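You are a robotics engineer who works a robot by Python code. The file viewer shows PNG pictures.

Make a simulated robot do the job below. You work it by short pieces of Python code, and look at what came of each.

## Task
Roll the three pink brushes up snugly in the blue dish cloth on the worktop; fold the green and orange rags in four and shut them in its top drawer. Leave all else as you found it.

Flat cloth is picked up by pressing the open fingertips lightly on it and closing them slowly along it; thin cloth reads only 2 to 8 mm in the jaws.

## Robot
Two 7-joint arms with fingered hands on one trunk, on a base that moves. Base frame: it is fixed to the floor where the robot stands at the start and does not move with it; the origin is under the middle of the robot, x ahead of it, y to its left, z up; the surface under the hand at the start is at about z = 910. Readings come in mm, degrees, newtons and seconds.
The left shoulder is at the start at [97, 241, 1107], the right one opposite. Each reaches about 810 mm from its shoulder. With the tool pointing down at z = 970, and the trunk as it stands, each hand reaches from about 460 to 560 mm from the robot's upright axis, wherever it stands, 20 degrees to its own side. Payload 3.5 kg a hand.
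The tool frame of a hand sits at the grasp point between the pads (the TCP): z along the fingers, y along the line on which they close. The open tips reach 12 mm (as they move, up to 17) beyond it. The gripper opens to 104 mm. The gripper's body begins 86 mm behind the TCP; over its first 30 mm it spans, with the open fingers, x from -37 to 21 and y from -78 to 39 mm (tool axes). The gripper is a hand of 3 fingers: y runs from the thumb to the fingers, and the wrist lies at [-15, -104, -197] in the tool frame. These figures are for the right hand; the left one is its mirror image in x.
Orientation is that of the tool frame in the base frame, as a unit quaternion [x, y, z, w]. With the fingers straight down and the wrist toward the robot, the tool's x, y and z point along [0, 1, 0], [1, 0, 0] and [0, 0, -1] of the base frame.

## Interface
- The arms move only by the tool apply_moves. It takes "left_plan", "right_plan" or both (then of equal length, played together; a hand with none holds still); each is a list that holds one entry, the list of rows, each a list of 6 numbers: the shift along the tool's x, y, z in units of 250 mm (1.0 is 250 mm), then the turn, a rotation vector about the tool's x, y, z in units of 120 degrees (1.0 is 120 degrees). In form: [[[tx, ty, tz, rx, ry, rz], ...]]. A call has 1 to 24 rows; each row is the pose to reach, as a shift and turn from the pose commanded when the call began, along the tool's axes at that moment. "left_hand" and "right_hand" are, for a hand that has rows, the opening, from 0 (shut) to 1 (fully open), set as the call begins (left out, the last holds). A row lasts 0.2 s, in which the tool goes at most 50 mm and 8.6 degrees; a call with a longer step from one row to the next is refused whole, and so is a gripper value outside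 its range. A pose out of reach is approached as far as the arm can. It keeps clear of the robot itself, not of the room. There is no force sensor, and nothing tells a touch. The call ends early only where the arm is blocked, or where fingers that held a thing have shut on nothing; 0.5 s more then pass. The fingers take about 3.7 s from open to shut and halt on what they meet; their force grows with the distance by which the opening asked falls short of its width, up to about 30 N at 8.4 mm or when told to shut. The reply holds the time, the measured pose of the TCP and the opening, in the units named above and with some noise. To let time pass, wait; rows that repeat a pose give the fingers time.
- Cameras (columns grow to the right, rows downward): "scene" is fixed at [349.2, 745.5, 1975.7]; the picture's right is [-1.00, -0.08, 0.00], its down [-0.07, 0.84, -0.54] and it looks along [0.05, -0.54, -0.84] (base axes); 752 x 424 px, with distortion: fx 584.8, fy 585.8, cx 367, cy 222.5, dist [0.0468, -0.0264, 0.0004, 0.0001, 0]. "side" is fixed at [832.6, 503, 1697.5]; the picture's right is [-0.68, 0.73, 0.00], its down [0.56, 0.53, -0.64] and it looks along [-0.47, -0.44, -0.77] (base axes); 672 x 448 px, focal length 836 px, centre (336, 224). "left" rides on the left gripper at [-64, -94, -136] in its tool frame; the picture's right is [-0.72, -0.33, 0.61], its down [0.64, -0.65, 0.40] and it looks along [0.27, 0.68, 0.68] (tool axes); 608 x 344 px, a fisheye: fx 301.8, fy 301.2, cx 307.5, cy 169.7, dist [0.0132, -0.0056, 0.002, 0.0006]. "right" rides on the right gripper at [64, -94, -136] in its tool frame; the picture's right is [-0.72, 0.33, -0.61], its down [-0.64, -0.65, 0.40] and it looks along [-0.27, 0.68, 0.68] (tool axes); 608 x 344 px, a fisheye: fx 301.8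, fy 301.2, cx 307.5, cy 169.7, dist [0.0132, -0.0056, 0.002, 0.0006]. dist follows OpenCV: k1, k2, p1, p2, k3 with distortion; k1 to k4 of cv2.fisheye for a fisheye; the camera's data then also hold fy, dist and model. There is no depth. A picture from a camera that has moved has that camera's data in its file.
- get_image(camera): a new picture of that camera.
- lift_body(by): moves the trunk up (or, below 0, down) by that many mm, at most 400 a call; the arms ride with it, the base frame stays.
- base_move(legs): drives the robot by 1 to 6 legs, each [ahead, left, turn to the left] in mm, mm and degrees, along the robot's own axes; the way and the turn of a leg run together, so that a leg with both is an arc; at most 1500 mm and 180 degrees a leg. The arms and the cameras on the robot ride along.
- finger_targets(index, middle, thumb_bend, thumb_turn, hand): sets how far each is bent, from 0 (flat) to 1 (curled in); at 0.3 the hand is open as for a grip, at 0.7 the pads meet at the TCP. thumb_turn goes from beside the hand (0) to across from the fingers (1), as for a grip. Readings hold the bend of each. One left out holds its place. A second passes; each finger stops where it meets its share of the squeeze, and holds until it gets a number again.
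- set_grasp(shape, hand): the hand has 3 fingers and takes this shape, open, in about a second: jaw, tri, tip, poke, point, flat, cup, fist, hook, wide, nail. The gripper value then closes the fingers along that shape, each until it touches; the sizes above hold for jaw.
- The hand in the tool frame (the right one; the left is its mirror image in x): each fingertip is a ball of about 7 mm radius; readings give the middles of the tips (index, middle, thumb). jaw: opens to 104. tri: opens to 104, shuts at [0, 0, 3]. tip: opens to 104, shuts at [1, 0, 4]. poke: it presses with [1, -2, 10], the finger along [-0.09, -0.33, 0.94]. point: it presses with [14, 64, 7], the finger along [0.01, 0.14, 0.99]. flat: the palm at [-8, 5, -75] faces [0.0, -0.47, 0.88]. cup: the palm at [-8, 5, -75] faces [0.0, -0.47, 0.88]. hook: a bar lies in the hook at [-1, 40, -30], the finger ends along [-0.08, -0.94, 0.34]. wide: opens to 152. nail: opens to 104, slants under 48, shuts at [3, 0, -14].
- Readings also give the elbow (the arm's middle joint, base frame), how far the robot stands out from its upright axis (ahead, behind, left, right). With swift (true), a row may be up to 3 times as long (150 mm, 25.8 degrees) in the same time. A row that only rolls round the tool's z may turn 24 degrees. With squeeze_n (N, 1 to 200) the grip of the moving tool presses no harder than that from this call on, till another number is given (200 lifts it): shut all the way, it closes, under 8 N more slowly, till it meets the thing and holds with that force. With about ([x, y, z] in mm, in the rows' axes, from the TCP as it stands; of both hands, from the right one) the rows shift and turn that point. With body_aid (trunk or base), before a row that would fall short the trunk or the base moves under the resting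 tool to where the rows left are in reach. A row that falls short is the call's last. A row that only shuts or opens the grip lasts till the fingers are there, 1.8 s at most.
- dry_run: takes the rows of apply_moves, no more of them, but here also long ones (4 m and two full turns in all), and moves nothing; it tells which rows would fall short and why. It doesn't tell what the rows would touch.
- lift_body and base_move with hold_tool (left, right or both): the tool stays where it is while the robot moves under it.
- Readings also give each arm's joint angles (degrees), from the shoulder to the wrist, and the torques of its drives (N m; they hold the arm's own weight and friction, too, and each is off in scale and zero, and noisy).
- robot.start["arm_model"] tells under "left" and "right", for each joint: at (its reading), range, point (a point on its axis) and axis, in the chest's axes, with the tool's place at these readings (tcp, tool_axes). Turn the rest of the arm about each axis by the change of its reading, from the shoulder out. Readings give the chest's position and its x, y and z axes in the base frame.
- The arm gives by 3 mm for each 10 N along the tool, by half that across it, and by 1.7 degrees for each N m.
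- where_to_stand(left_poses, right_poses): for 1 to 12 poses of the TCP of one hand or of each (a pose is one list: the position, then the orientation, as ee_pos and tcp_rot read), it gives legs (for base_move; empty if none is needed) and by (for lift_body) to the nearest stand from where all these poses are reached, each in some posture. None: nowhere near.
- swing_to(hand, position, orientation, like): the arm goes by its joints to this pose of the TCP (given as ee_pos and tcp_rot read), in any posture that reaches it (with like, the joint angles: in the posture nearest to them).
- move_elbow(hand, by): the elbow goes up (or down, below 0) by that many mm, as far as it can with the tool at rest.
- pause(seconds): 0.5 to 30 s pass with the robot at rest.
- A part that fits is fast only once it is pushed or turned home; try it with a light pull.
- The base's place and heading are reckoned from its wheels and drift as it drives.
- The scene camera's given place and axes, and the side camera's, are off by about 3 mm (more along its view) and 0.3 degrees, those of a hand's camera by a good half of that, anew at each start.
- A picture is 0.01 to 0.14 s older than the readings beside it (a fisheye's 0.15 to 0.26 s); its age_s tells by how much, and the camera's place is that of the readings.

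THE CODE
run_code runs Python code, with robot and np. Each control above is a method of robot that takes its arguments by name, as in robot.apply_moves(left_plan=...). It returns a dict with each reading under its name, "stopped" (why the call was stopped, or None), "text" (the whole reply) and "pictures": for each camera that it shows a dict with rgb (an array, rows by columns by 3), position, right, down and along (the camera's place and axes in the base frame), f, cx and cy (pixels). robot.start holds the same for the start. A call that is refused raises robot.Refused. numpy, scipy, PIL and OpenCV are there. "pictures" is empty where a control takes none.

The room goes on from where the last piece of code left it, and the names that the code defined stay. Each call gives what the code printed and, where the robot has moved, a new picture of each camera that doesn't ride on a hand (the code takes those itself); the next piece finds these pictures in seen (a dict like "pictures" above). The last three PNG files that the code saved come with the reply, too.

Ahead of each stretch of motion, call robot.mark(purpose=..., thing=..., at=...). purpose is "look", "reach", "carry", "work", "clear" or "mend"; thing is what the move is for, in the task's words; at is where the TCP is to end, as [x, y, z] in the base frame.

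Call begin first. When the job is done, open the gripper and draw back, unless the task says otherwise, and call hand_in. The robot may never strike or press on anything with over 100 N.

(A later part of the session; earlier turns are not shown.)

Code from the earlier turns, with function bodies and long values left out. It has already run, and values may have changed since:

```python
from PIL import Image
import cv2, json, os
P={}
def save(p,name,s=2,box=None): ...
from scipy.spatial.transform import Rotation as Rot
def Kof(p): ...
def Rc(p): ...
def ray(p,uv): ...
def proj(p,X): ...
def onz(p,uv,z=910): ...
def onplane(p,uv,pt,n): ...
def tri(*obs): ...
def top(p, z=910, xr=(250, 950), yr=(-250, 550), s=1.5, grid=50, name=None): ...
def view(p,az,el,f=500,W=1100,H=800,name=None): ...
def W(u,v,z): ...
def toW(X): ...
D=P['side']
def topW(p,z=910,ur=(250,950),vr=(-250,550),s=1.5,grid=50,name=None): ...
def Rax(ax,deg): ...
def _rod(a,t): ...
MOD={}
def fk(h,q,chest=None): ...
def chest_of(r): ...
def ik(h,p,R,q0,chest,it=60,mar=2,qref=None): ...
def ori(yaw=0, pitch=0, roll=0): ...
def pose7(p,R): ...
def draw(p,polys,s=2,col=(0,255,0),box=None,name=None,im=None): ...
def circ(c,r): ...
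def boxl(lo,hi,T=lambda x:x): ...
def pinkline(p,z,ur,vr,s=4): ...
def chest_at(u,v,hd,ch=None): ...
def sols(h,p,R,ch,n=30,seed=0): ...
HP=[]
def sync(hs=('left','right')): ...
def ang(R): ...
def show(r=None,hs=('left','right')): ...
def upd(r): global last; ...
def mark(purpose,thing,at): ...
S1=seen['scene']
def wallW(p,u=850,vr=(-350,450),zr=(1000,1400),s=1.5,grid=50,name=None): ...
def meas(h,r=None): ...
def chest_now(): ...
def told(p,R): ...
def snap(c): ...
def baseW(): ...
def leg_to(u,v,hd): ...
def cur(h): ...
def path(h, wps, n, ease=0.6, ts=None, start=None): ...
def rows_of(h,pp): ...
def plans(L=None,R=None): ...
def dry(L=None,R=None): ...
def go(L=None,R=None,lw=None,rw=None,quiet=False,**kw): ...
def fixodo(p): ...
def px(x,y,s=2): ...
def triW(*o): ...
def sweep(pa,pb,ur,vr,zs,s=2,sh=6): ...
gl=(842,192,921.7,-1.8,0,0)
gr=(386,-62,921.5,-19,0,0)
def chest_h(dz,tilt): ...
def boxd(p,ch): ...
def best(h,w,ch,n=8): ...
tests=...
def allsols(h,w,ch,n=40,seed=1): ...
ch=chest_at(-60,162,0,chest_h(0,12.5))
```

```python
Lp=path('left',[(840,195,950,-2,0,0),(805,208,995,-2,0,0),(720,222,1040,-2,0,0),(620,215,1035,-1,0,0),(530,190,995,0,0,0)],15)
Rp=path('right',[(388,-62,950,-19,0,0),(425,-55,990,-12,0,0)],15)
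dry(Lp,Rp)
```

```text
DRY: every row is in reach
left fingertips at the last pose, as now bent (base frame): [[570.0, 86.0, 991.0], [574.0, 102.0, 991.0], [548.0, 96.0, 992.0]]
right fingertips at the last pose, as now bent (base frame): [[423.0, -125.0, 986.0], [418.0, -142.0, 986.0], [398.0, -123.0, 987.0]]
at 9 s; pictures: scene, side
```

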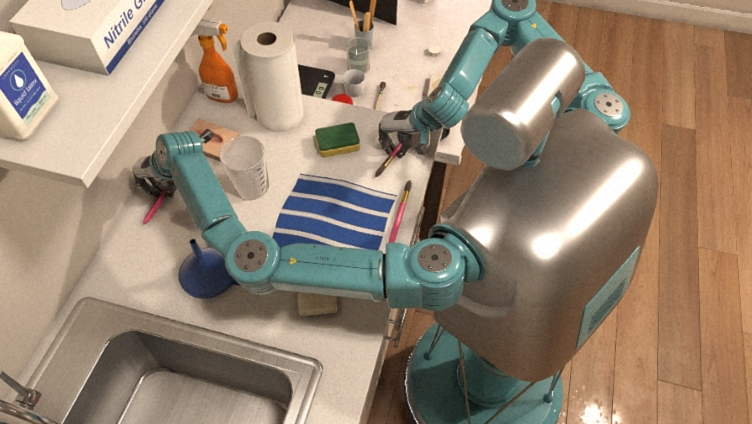

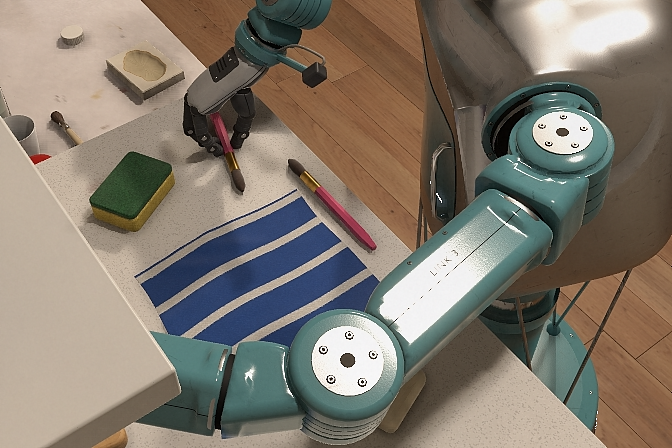

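```python
Lp=path('left',[(840,195,950,-2,0,0),(802,208,1005,-2,0,0),(725,222,1064,-2,0,0),(615,218,1060,-1,0,0),(535,190,995,0,0,0)],16)
Rp=path('right',[(388,-62,950,-19,0,0),(425,-55,990,-12,0,0)],16)
mark('carry','pink brushes',W(535,190,995))
go(Lp,Rp)
L=leg_to(-100,162,0); print(L)
upd(robot.base_move(legs=[L],hold_tool='both')); show(); sync(); print(baseW())
snap('left'); snap('right')
Image.fromarray(np.vstack([P['left']['rgb'],P['right']['rgb']])).resize((1216,1376),Image.LANCZOS).save('v1.png')
ims=[topW(p,912,(280,620),(-50,300),2) for p in (P['left'],P['right'],D,S1)]
Image.fromarray(np.vstack([np.hstack(ims[:2]),np.hstack(ims[2:])])).save('v2.png')
```

```text
t 12.6 stopped: None base [51.6, 160.1, -39.0] chest [113.4, 110.1, 1110.8] [0.7572, -0.6163, -0.2163]
  left W [535.  190.6 994.9] ypr [-0.2 -0.   0.2] err [-0.   0.6 -0.1] w 8.7 q [108.8, 62.9, -75.4, 139.2, 69.9, -108.6, 96.5] elb [ 484.4  481.3 1131. ]
     tips [[-5.7, 11.0, 3.7], [11.0, 11.7, 3.2], [1.0, -12.7, 3.5]] bend [0.67, 0.67, 0.66, 1.0] tq [7.95, -2.33, 4.99, -1.18, -0.55, 0.0, -0.01]
  right W [424.9 -54.5 990.3] ypr [-12.  -0.   0.] err [-0.1  0.5  0.3] w 9.6 q [115.9, 20.4, -86.5, 119.6, -111.8, 86.6, -95.7] elb [ 207.  -295.4 1176. ]
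     tips [[5.5, 9.3, 4.2], [-11.0, 11.9, 3.2], [-0.2, -13.6, 3.0]] bend [0.68, 0.67, 0.66, 1.0] tq [12.22, 0.65, 5.89, -0.55, -0.59, -0.12, 0.12]
[-116.3, -27.1, 28.2]
t 17.3 stopped: None base [-65.3, 186.4, -11.3] chest [13.0, 168.2, 1112.1] [0.9571, -0.1942, -0.2148]
  left W [535.3 184.4 994.9] ypr [-0.5  0.3  0.2] err [ 0.3 -5.6 -0.1] w 8.7 q [107.2, 13.7, -80.8, 80.1, 58.7, -85.6, 65.2] elb [ 302.3  448.6 1137. ]
     tips [[-5.7, 11.0, 3.7], [11.0, 11.7, 3.2], [1.0, -12.7, 3.5]] bend [0.67, 0.66, 0.66, 1.0] tq [14.68, -0.87, 5.79, 0.6, -0.58, 0.24, 0.05]
  right W [423.3 -59.6 990. ] ypr [-12.3  -0.1   0.1] err [-1.7 -4.6  0. ] w 9.3 q [115.8, 52.0, -89.5, 121.6, -113.6, 89.1, -99.5] elb [ 197.8 -295.2 1156. ]
     tips [[6.6, 9.7, 4.3], [-10.3, 10.9, 3.9], [-0.2, -13.6, 3.0]] bend [0.67, 0.67, 0.65, 1.0] tq [11.65, -0.74, 6.16, -0.37, -0.49, -0.15, 0.11]
[-101.6  163.9   -0.5]
at 17 s; pictures: scene, side, v1.png, v2.png
```

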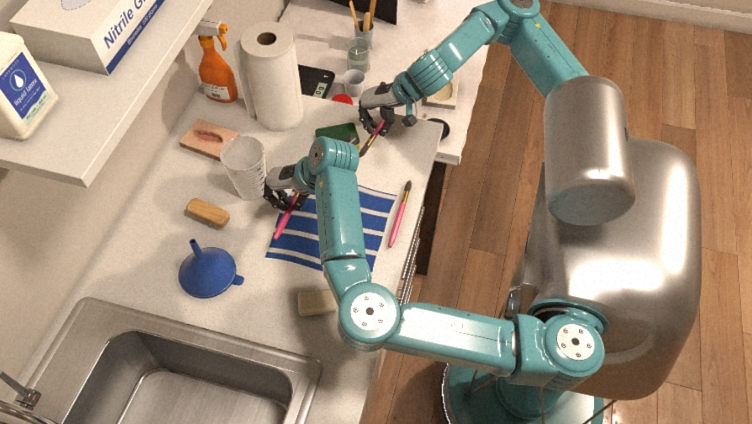

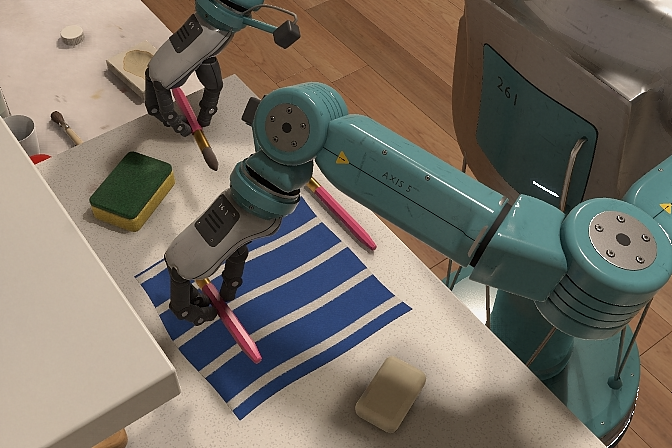

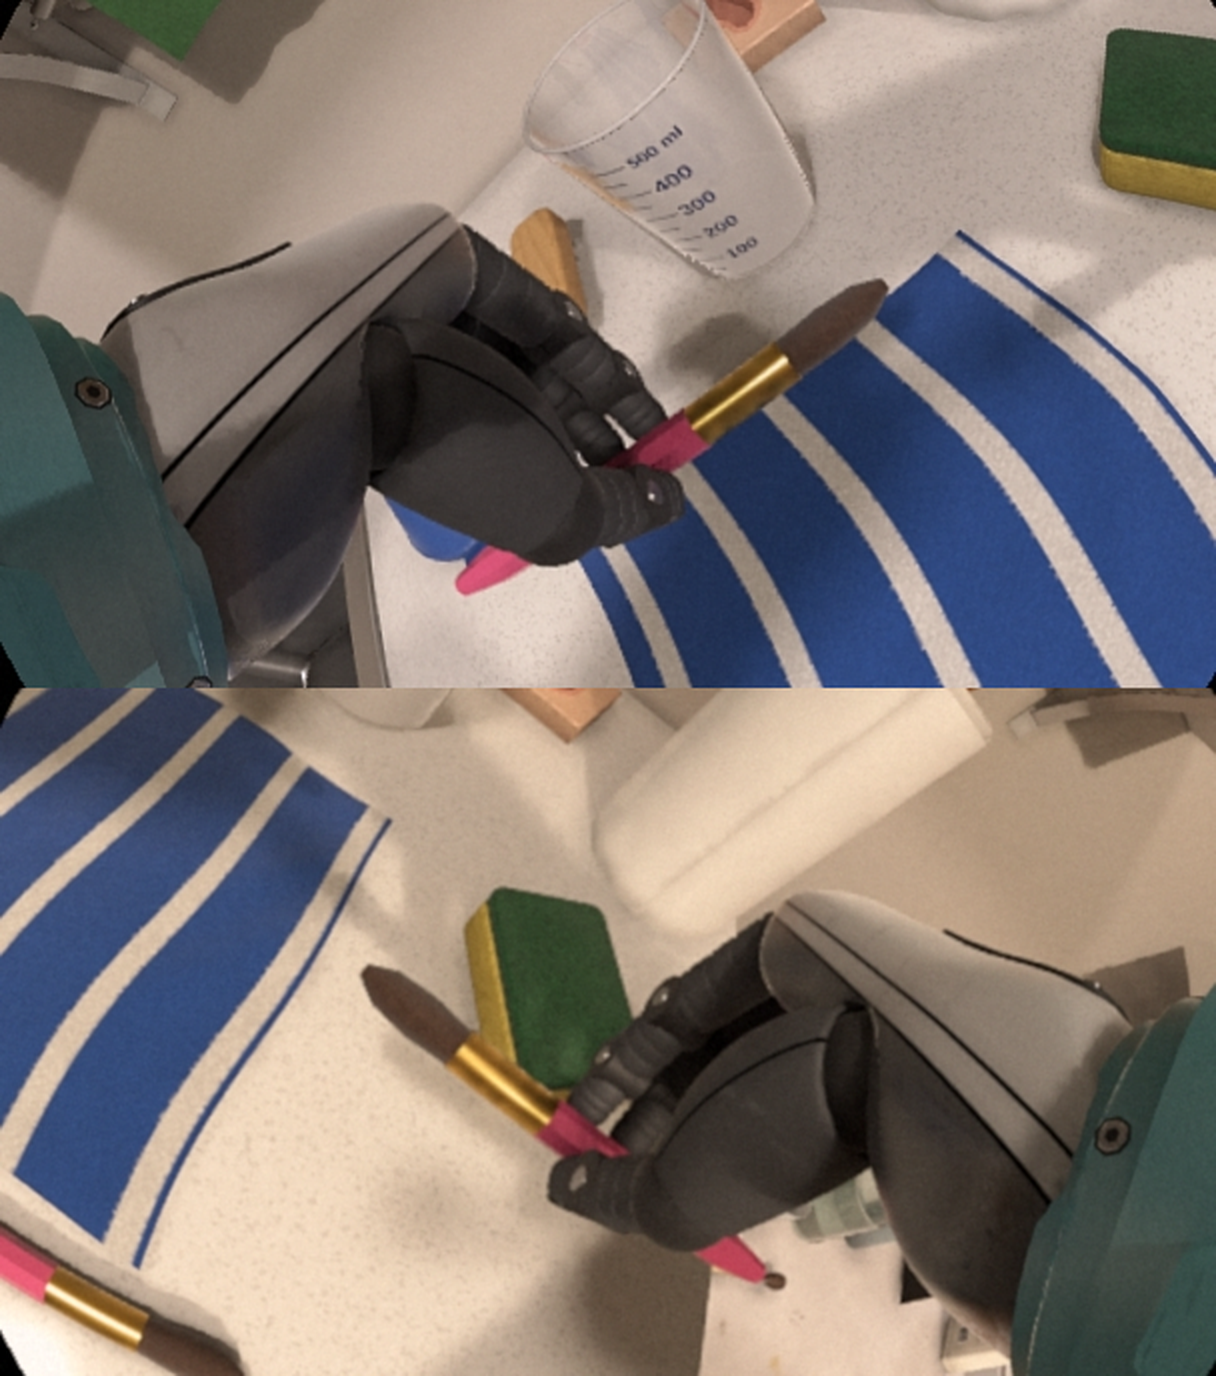

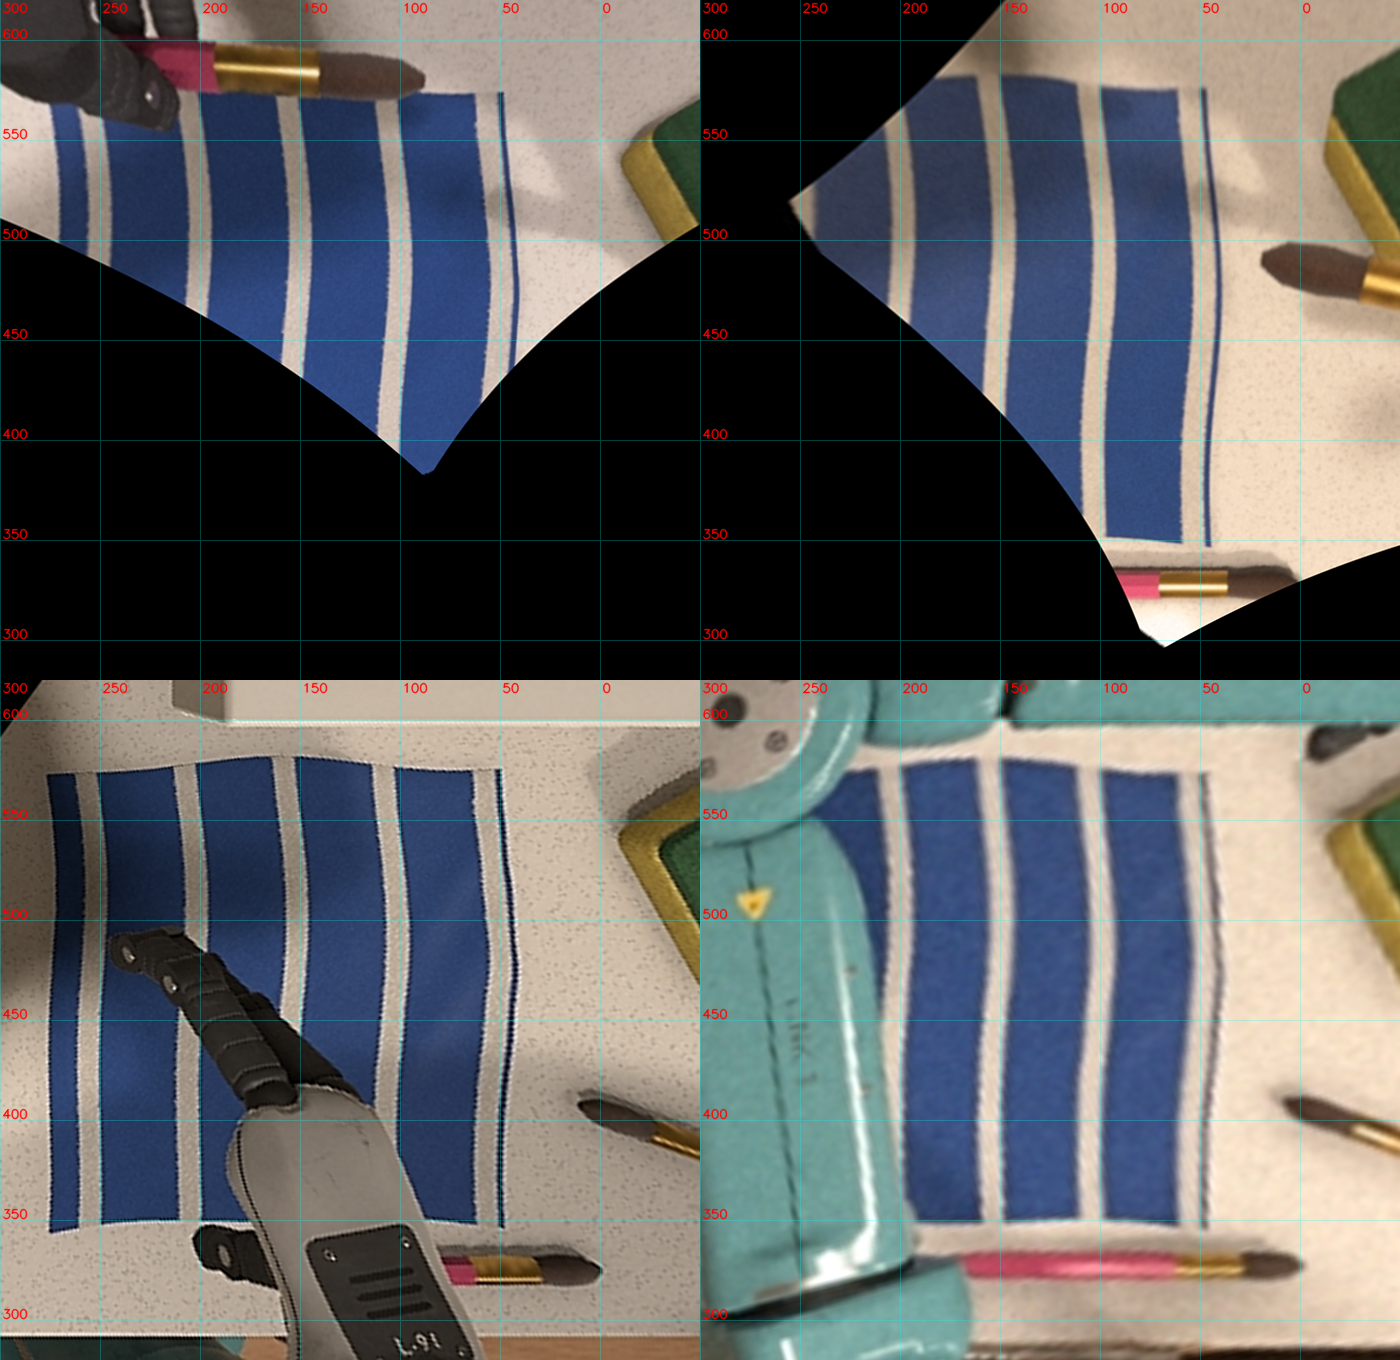

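```python
S2=seen['scene']; D2=seen['side']
def inhand(h,uv_tip,uv_end,Lb,grip,p=None):
    p=p or P[h]; t,R=p['tcp']; o=R.T@(p['position']-t); d1=R.T@ray(p,uv_tip)[0]; d2=R.T@ray(p,uv_end)[0]
    from scipy.optimize import least_squares
    def f(s):
        a=o+d1*s[0]; b=o+d2*s[1]; e=(b-a)/np.linalg.norm(b-a); g=np.array(grip)-a
        return np.r_[np.linalg.norm(b-a)-Lb,g-e*(g@e)]
    r=least_squares(f,[160,220]); return o+d1*r.x[0],o+d2*r.x[1],r.fun
print('L',inhand('left',px(886,286),px(459,588),174,(0,-1,6)))
print('R',inhand('right',px(364,284),px(765,590),166,(0,-1.5,6)))
X,e=tri((P['left'],px(459,588)),(D2,(259.5,361.5))); t,R=meas('left'); print(R.T@(X-t),e)
X,e=tri((P['right'],px(364,284)),(D2,(216,169))); t,R=meas('right'); print(R.T@(X-t),e)
save(D2,'v1.png',4,(130,60,330,380))
```

```text
L (array([-85.1,  -4.1,   8.5]), array([88.7,  2.8,  3. ]), array([ 0. ,  0. , -0.3,  0.2]))
R (array([81.5,  0.9,  7.2]), array([-84.4,   0.5,   1.8]), array([ 0. , -0. , -2.2,  1.5]))
[89.3  3.5  3.7] [0.3, 0.3]
[82.2 -1.3  6.1] [1.4, 1.4]
at 17 s; pictures: v1.png
```

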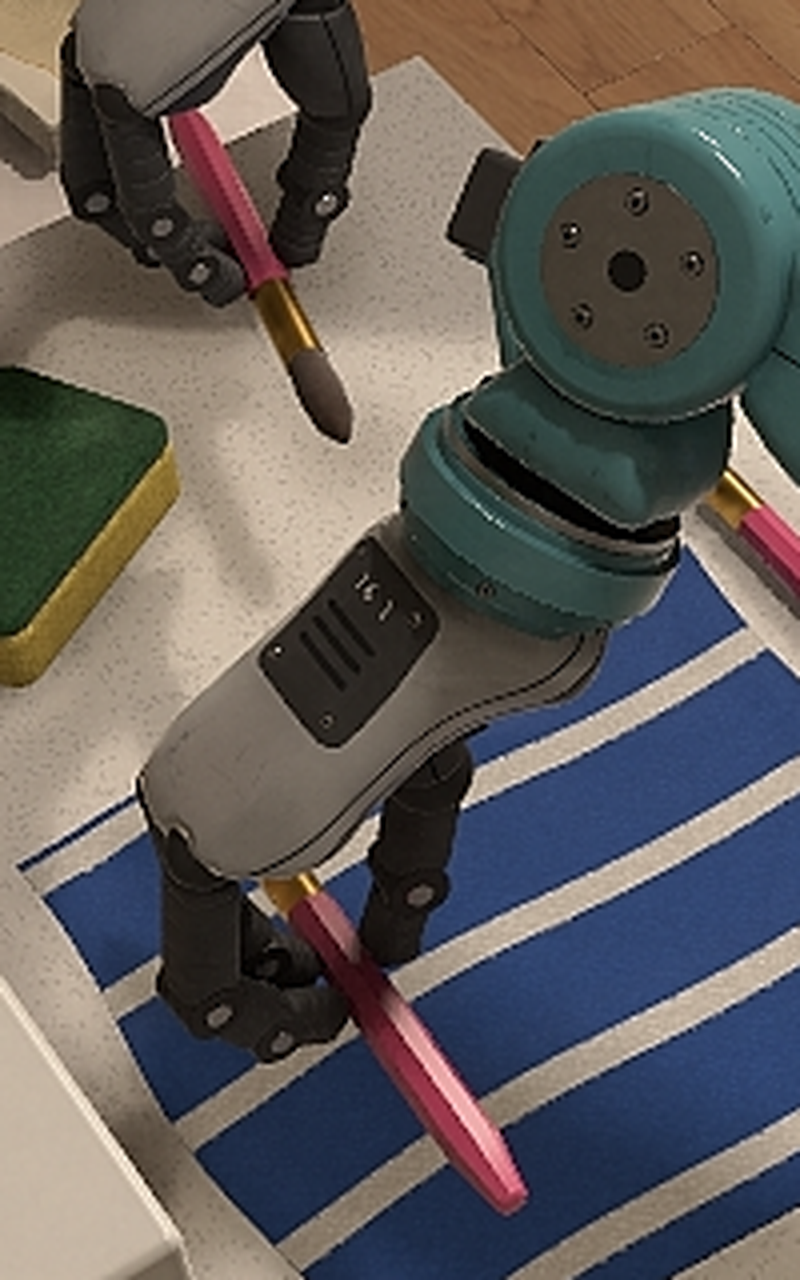

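```python
def intool(h,p,uv,x,pose=None):
    t,R=pose or meas(h); X=onplane(p,uv,t+R[:,0]*x,R[:,0]); return R.T@(X-t)
zz=lambda x,y:(130+(x+.5)/4-.5,60+(y+.5)/4-.5)
print('L mid DIP',intool('left',D2,zz(283,1042),19),'PIP',intool('left',D2,zz(218,1015),20),'thumb IP',intool('left',D2,zz(420,893),9),'MCP',intool('left',D2,zz(180,835),22))
print('R idx DIP',intool('right',D2,zz(200,270),14),'PIP',intool('right',D2,zz(162,225),15),'thumb IP',intool('right',D2,zz(327,203),9))
print('handcam L idx DIP',intool('left',P['left'],px(629,368),-14),'PIP',intool('left',P['left'],px(572,308),-15),'thumb',intool('left',P['left'],px(655,491),-9))
def sideview(h,p,x=0,yr=(-130,100),zr=(-200,30),s=4,pose=None):
    t,R=pose or meas(h); ys=yr[0]+(np.arange(int((yr[1]-yr[0])*s))+.5)/s; zs=zr[0]+(np.arange(int((zr[1]-zr[0])*s))+.5)/s
    Zz,Yy=np.meshgrid(zs,ys,indexing='ij'); X=t+np.c_[np.full(Zz.size,x),Yy.ravel(),Zz.ravel()]@R.T
    uv=proj(p,X).astype(np.float32).reshape(len(zs),len(ys),2); return cv2.remap(p['rgb'],uv[...,0],uv[...,1],cv2.INTER_CUBIC)
p=[x for x in HP if x['cam']=='left'][1]
print('open32: idx DIP',intool('left',p,px(615,338),-14,p['tcp']),'PIP',intool('left',p,px(560,287),-15,p['tcp']),'thumb',intool('left',p,px(671,527),-9,p['tcp']))
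t0=(np.array(robot.start['left_ee_pos']),Rot.from_quat(robot.start['left_tcp_rot']).as_matrix())
z0=lambda x,y:(120+(x+.5)/4-.5,170+(y+.5)/4-.5)
print('open104: mid DIP',intool('left',D,z0(682,710),19,t0),'PIP',intool('left',D,z0(686,628),20,t0),'MCP',intool('left',D,z0(740,395),22,t0),'thumb',intool('left',D,z0(1013,338),9,t0))
```

```text
L mid DIP [19.  28.  -3.2] PIP [ 20.   42.8 -29.2] thumb IP [  9.  -19.1 -16.9] MCP [  22.    42.1 -102.7]
R idx DIP [14.  18.5 -8.7] PIP [ 15.   27.1 -31.1] thumb IP [  9.  -24.  -15.7]
handcam L idx DIP [-14.   19.2  -9.9] PIP [-15.   31.6 -30.9] thumb [ -9.  -24.3 -18. ]
open32: idx DIP [-14.   33.1  -9.3] PIP [-15.   40.4 -32.7] thumb [ -9.  -35.  -18.6]
open104: mid DIP [ 19.   64.8 -17.1] PIP [ 20.   63.  -47.2] MCP [  22.    47.1 -111.5] thumb [  9.  -49.7 -26. ]
at 17 s; pictures: none, as the robot has not moved
```

```python
pl=(498,158,926.3,2.3,0,-1.8)
mark('carry','pink brush',W(*pl[:3]))
go(L=path('left',[(503,162,950,2,0,-1.5),pl],7))
mark('clear','pink brush',W(515,300,1000))
go(L=np.array([pl]),lw=22,quiet=True)
Lp=path('left',[(499,162,955,0,0,0),(505,225,992,-15,0,0),(515,300,1000,-30,0,0)],10)
go(L=Lp)
snap('left'); snap('right')
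ims=[topW(p,920,(420,620),(0,320),3) for p in (P['left'],P['right'],snap('side'),snap('scene'))]
Image.fromarray(np.vstack([np.hstack(ims[:2]),np.hstack(ims[2:])])).save('v2.png')
```

```text
t 19.1 stopped: None base [-65.4, 186.4, -11.3] chest [13.0, 168.1, 1112.1] [0.9571, -0.1941, -0.2149]
  left W [497.5 157.5 925.9] ypr [ 2.  -0.2 -1.6] err [-0.5 -0.5 -0.4] w 8.7 q [99.9, 13.0, -83.9, 89.4, 51.7, -86.6, 78.6] elb [ 304.   444.8 1097. ]
     tips [[-5.7, 11.0, 3.7], [11.0, 11.7, 3.2], [1.0, -12.7, 3.5]] bend [0.67, 0.66, 0.66, 1.0] tq [14.21, -1.97, 6.08, 0.66, -0.59, 0.19, 0.02]
t 22.7 stopped: None base [-65.4, 186.4, -11.3] chest [12.9, 168.0, 1112.3] [0.9572, -0.1941, -0.2147]
  left W [ 515.2  299.8 1000.2] ypr [-29.8   0.2  -0.2] err [ 0.2 -0.2  0.2] w 19.8 q [102.7, 39.1, -73.6, 93.0, 75.8, -72.6, 25.1] elb [ 256.9  574.3 1117. ]
     tips [[-6.6, 18.1, 4.3], [10.5, 18.7, 4.6], [-0.2, -18.9, 3.4]] bend [0.61, 0.62, 0.63, 1.0] tq [14.02, -1.25, 6.34, 0.22, -0.14, 0.38, -0.01]
at 23 s; pictures: scene, side, v2.png
```

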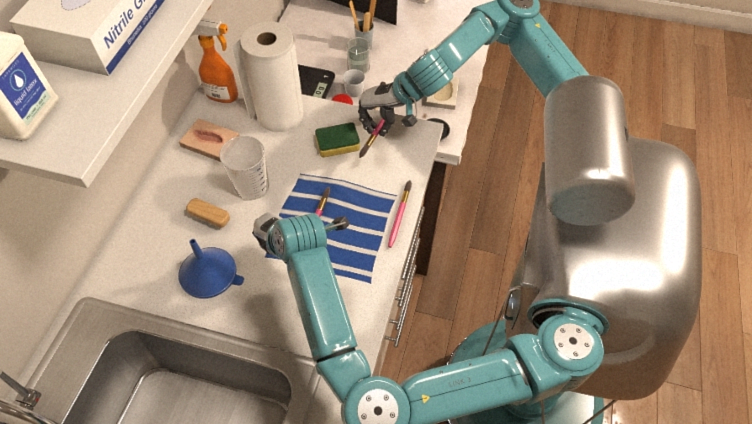

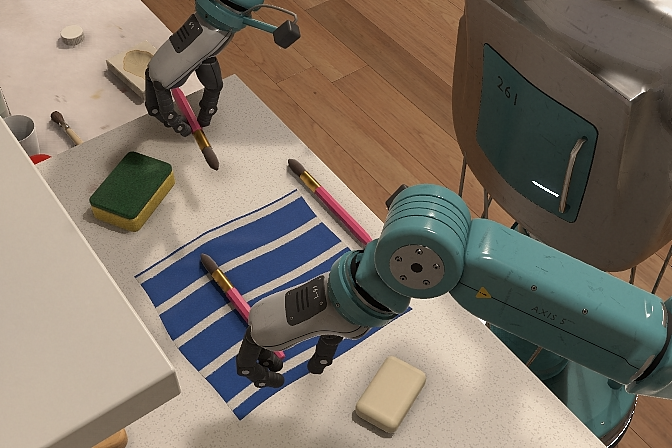

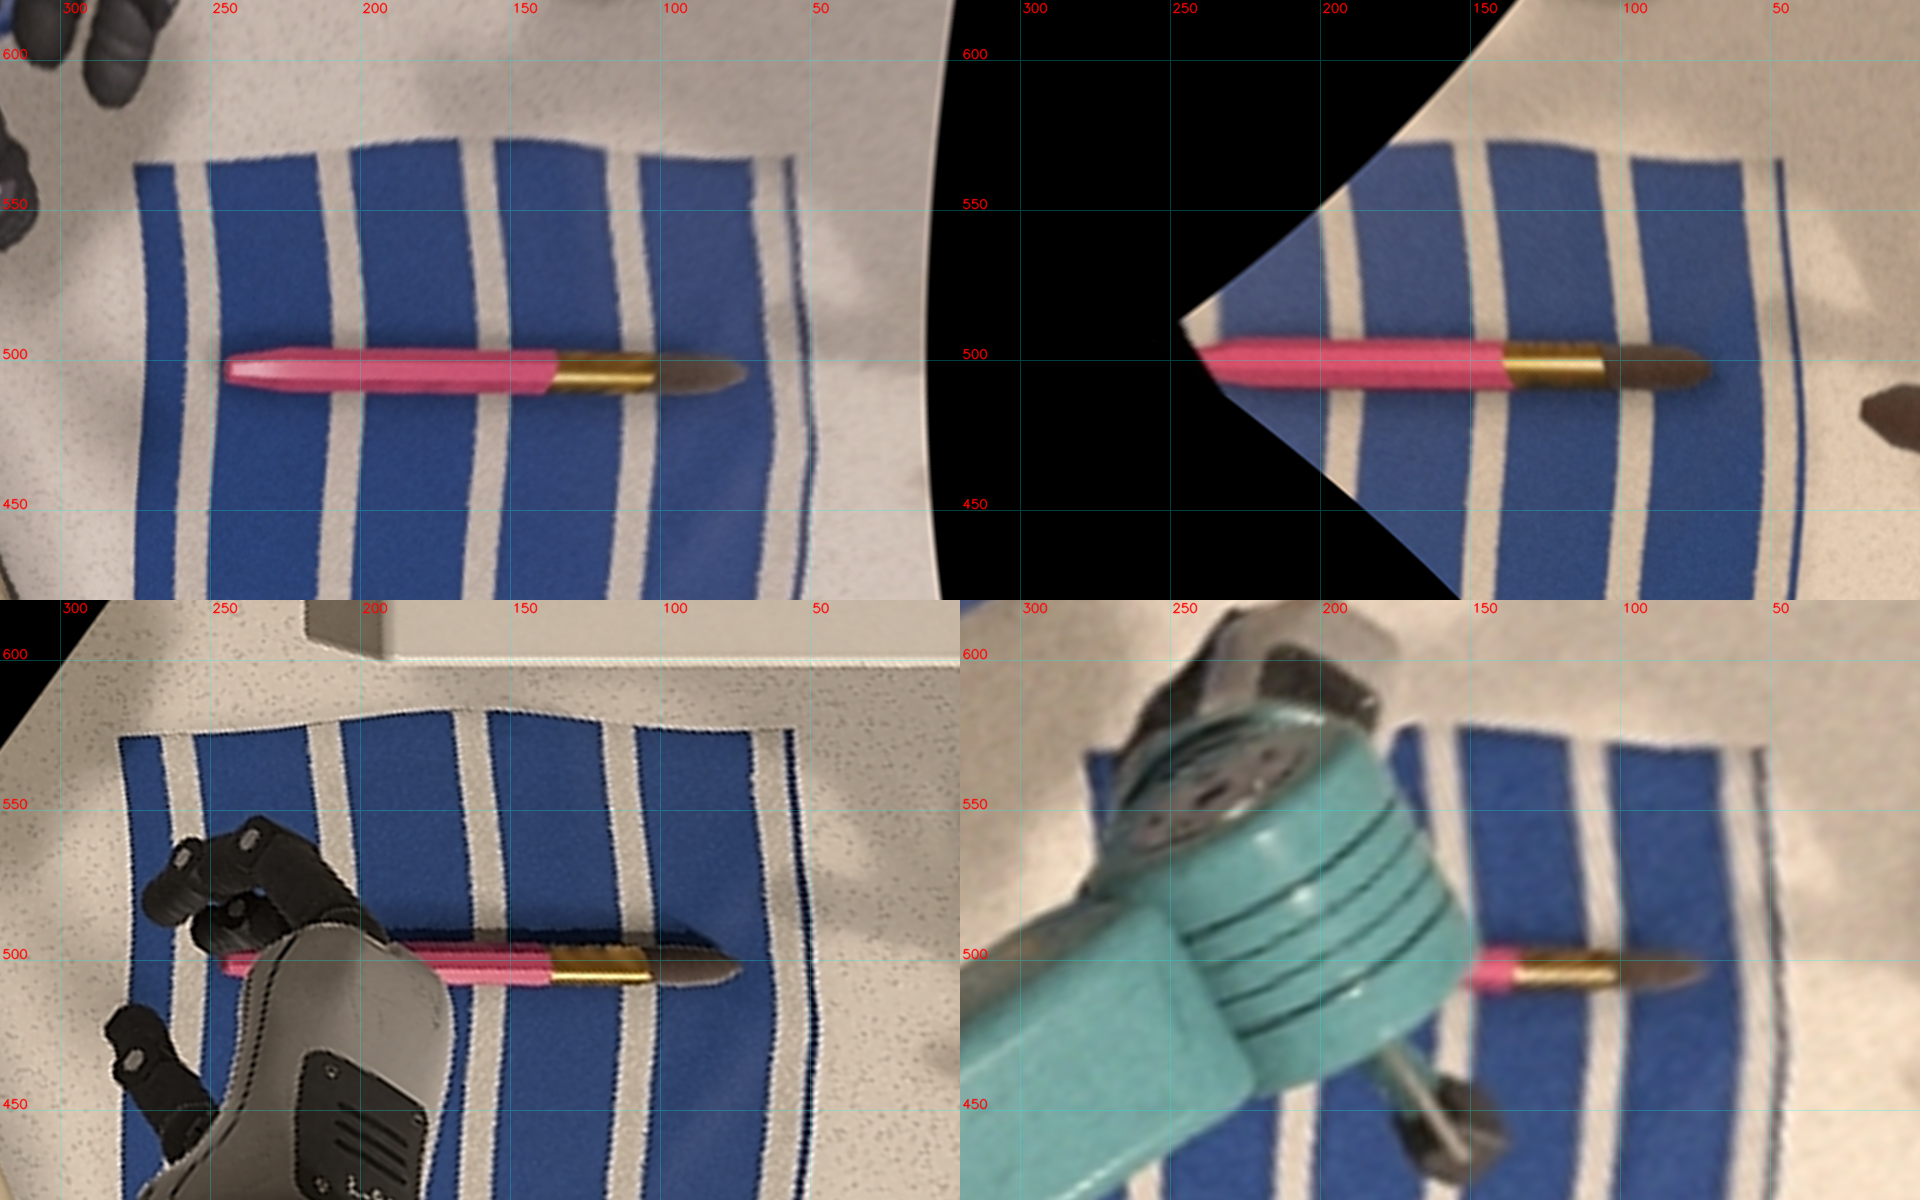

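```python
pl=(482.8,160,934.8,0,15,1.6)
Rp=path('right',[(465,90,985,-4,8,1),(481,155,958,0,14,1.6),pl],11)
dry(R=Rp)
mark('carry','pink brush',W(*pl[:3]))
go(R=Rp)
snap('left'); snap('right')
ims=[topW(p,925,(420,560),(0,320),3) for p in (P['left'],P['right'],snap('side'),snap('scene'))]
Image.fromarray(np.vstack([np.hstack(ims[:2]),np.hstack(ims[2:])])).save('v2.png')
```

```text
DRY: every row is in reach
right fingertips at the last pose, as now bent (base frame): [[520.0, 78.0, 934.0], [518.0, 61.0, 934.0], [495.0, 76.0, 928.0]]
t 25.2 stopped: None base [-65.4, 186.4, -11.3] chest [12.9, 168.1, 1112.3] [0.9572, -0.1941, -0.2147]
  right W [482.3 160.3 935.1] ypr [-0.2 15.   1.8] err [-0.5  0.3  0.3] w 9.6 q [107.0, 15.4, -96.9, 104.5, -139.5, 83.2, -84.8] elb [ 294.4 -129.1 1128. ]
     tips [[6.6, 9.7, 4.3], [-9.5, 11.0, 3.6], [-0.2, -13.6, 3.0]] bend [0.67, 0.67, 0.65, 1.0] tq [13.48, 1.03, 6.11, 0.68, -0.78, -0.08, 0.07]
at 25 s; pictures: scene, side, v2.png
```

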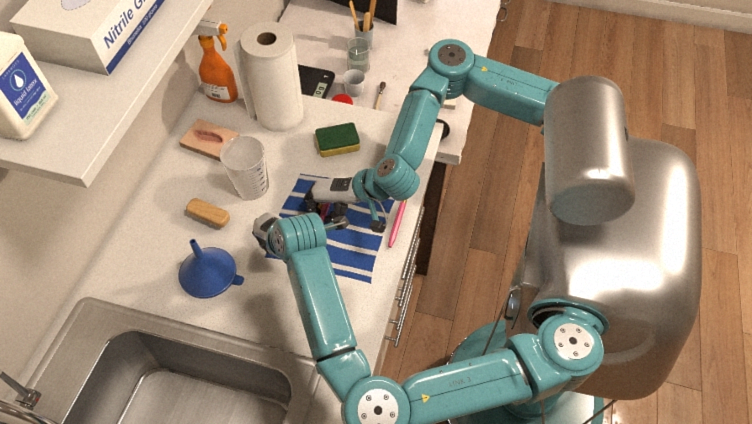

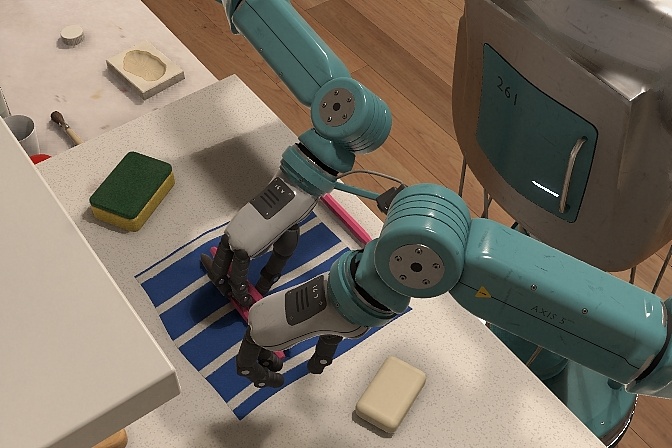

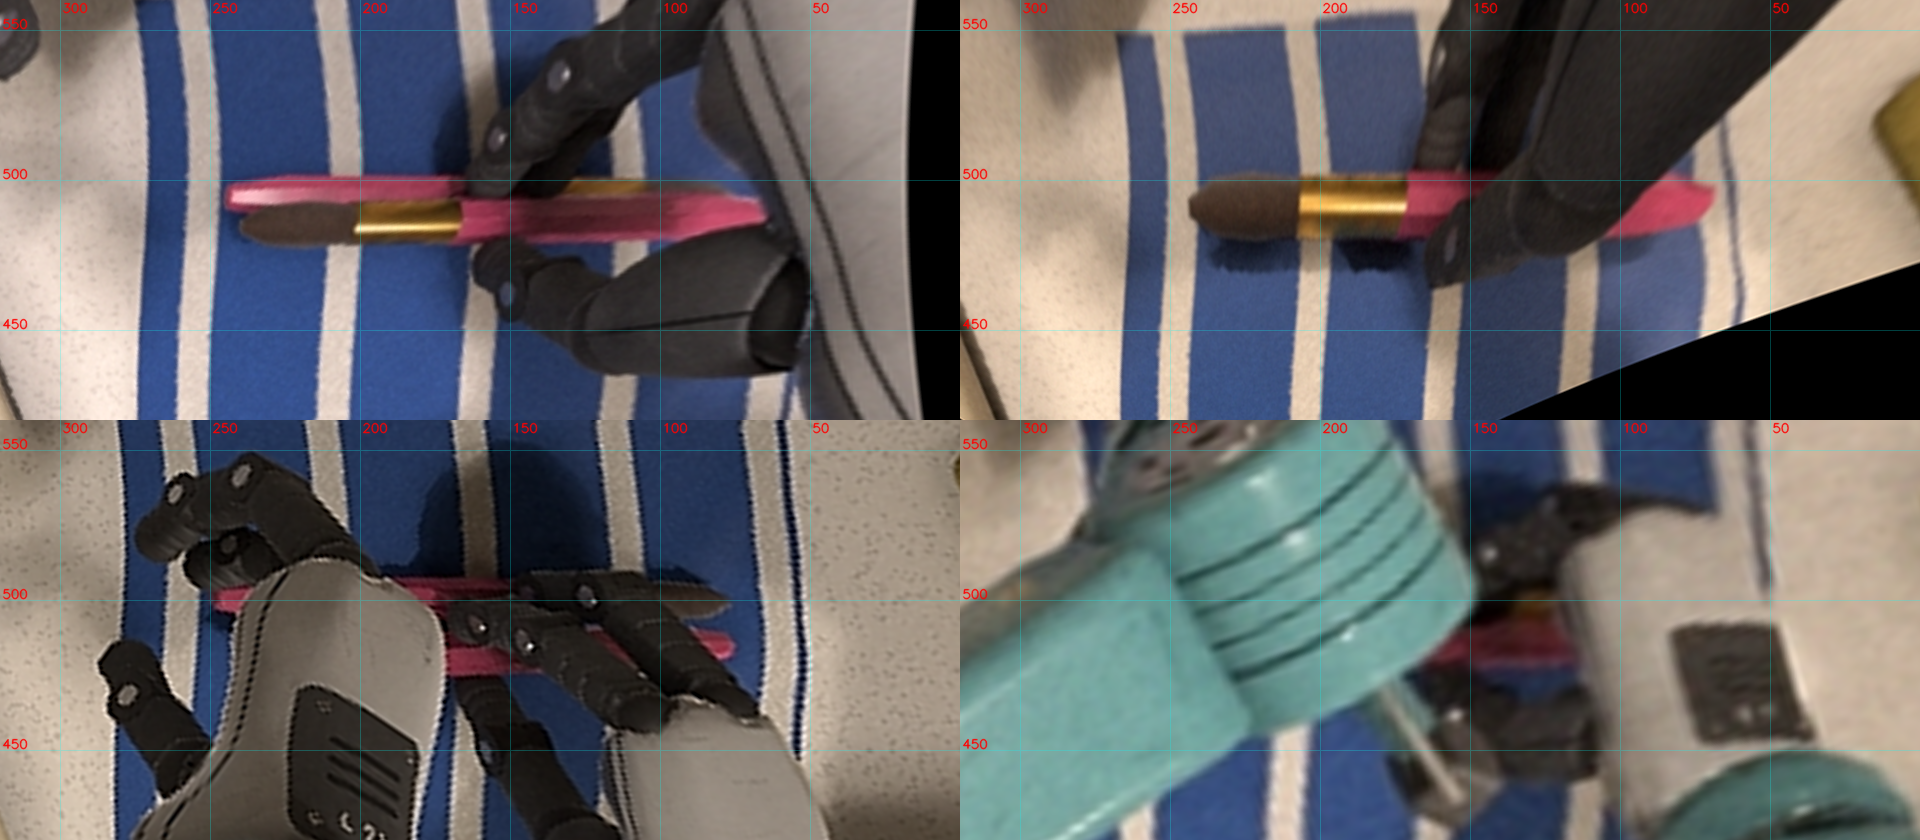

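```python
mark('clear','pink brush',W(*pl[:3]))
go(R=np.array([pl]),rw=20,quiet=True)
Rp=path('right',[(476,158,962,0,12,1),(400,120,985,0,5,0),(329,88,955,0,0,0)],11)
dry(R=np.vstack([Rp,[(328,88,922,0,0,0)]]))
mark('reach','third pink brush',W(329,88,955))
go(R=Rp,rw=30)
snap('left'); snap('right')
ims=[topW(P['left'],920,(420,560),(0,320),3),topW(P['right'],916,(270,410),(-50,270),3),topW(snap('side'),920,(420,560),(0,320),3),topW(P['right'],920,(420,560),(0,320),3)]
Image.fromarray(np.vstack([np.hstack(ims[:2]),np.hstack(ims[2:])])).save('v2.png')
```

```text
DRY: every row is in reach
right fingertips at the last pose, as now bent (base frame): [[360.0, 35.0, 918.0], [356.0, 18.0, 918.0], [325.0, 35.0, 919.0]]
t 29.1 stopped: None base [-65.4, 186.4, -11.3] chest [12.8, 168.1, 1112.4] [0.9572, -0.1941, -0.2146]
  right W [328.7  87.2 955.2] ypr [-0.1  0.2  0.1] err [-0.3 -0.8  0.2] w 27.6 q [111.5, 29.0, -88.2, 134.6, -116.2, 98.0, -77.3] elb [ 270.9 -197.8 1153. ]
     tips [[5.3, 22.8, 4.1], [-11.1, 21.7, 3.6], [0.0, -23.3, 2.9]] bend [0.58, 0.58, 0.59, 1.0] tq [10.96, 0.47, 5.42, -0.37, -0.44, 0.04, 0.03]
at 29 s; pictures: scene, side, v2.png
```

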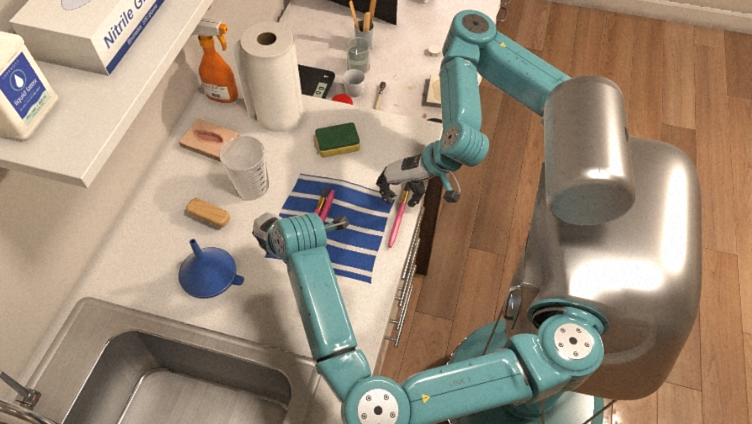

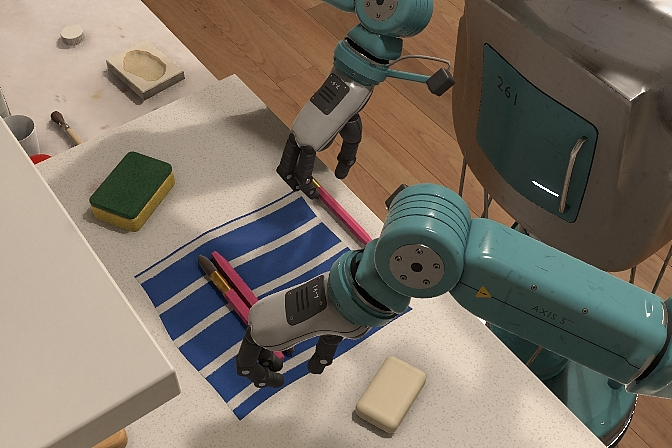

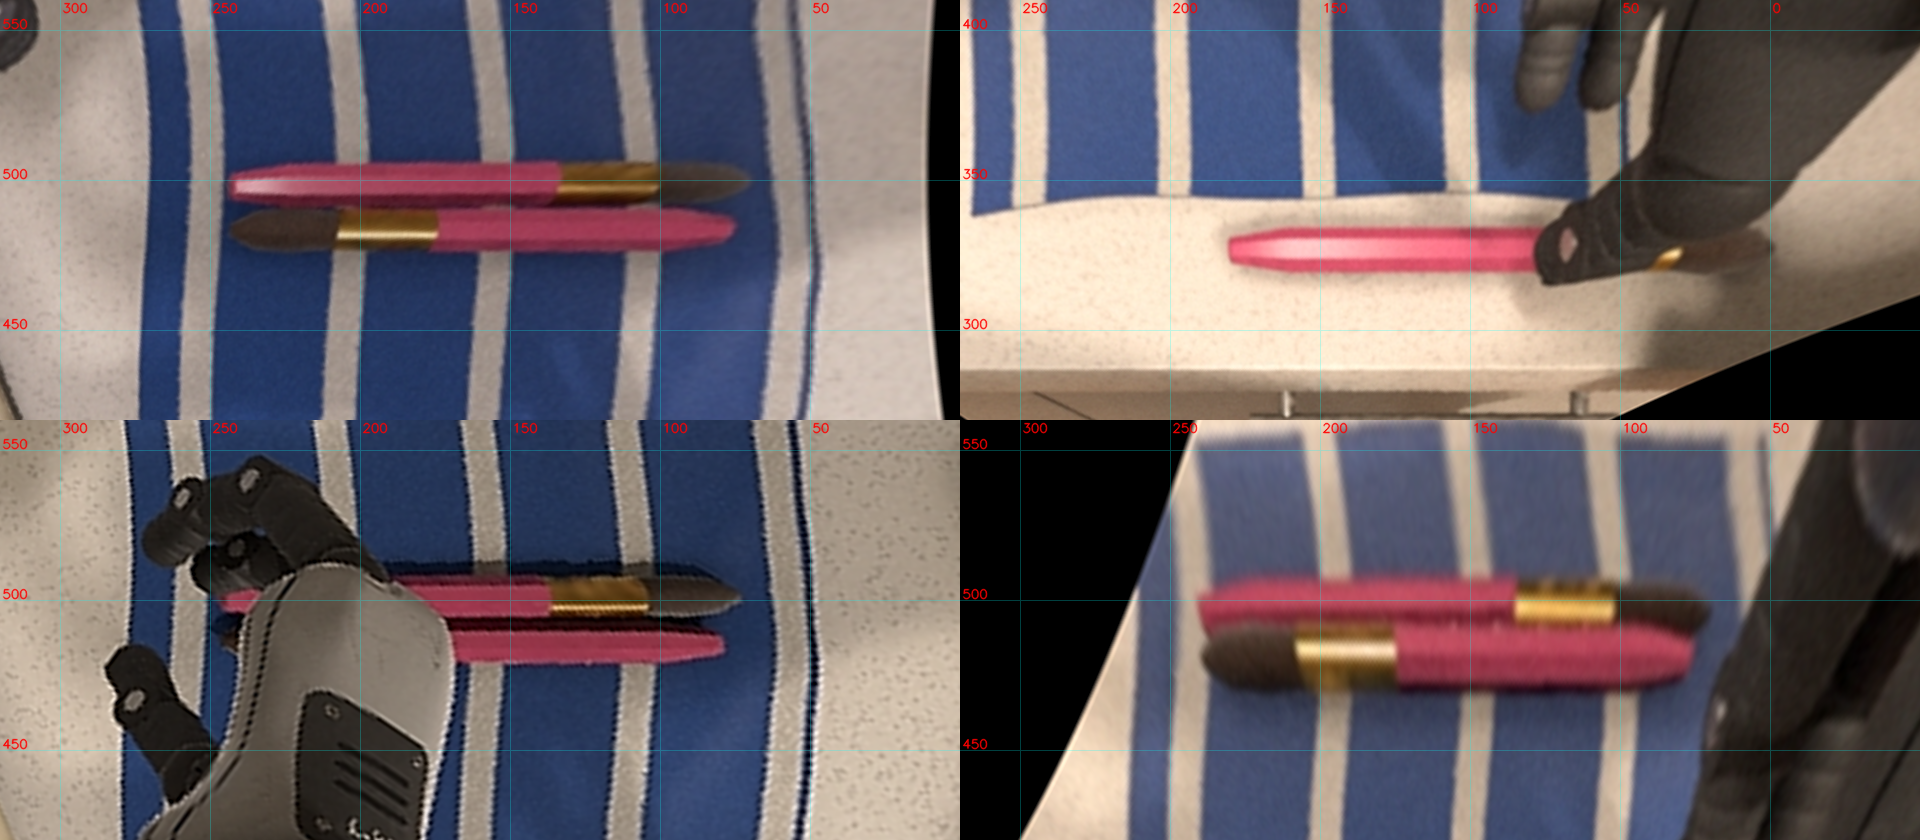

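```python
pic_handle1=P['right']
g=(325.5,91,921.8,0,0,0)
mark('reach','third pink brush',W(*g[:3]))
go(R=path('right',[(326,90.5,940,0,0,0),g],5),rw=23,quiet=True)
go(R=np.array([g]),rw=0,squeeze_n=10)
mark('carry','third pink brush',W(491,160,955))
go(R=path('right',[(329,92,950,0,0,0),(420,130,975,0,0,0),(489,158,958,0,0,0)],11))
snap('left'); snap('right')
save(P['right'],'v1.png',2); save(P['left'],'v2.png',2)
```

```text
t 32.0 stopped: None base [-65.4, 186.4, -11.3] chest [12.9, 168.1, 1112.3] [0.9572, -0.1941, -0.2146]
  right W [325.5  90.4 922.1] ypr [0.  0.2 0. ] err [-0.  -0.6  0.3] w 11.7 q [107.9, 28.0, -92.4, 135.5, -122.2, 97.2, -74.7] elb [ 275.  -192.9 1134. ]
     tips [[6.1, 11.0, 4.5], [-10.4, 11.2, 4.0], [1.5, -14.0, 2.7]] bend [0.67, 0.67, 0.65, 1.0] tq [11.2, 0.05, 5.49, 0.6, -0.5, 0.11, 0.08]
t 34.7 stopped: None base [-65.4, 186.4, -11.3] chest [13.0, 168.0, 1111.9] [0.9571, -0.1941, -0.2151]
  right W [488.8 158.2 957.9] ypr [0.1 0.2 0. ] err [-0.2  0.2 -0.1] w 11.7 q [110.1, 12.6, -90.9, 90.1, -118.8, 82.7, -101.1] elb [ 295.7 -114.6 1147. ]
     tips [[6.1, 11.0, 4.5], [-10.4, 11.2, 4.0], [1.5, -14.0, 2.7]] bend [0.67, 0.67, 0.65, 1.0] tq [14.5, 1.24, 6.35, 0.21, -0.58, -0.26, 0.1]
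at 35 s; pictures: scene, side, v1.png, v2.png
```

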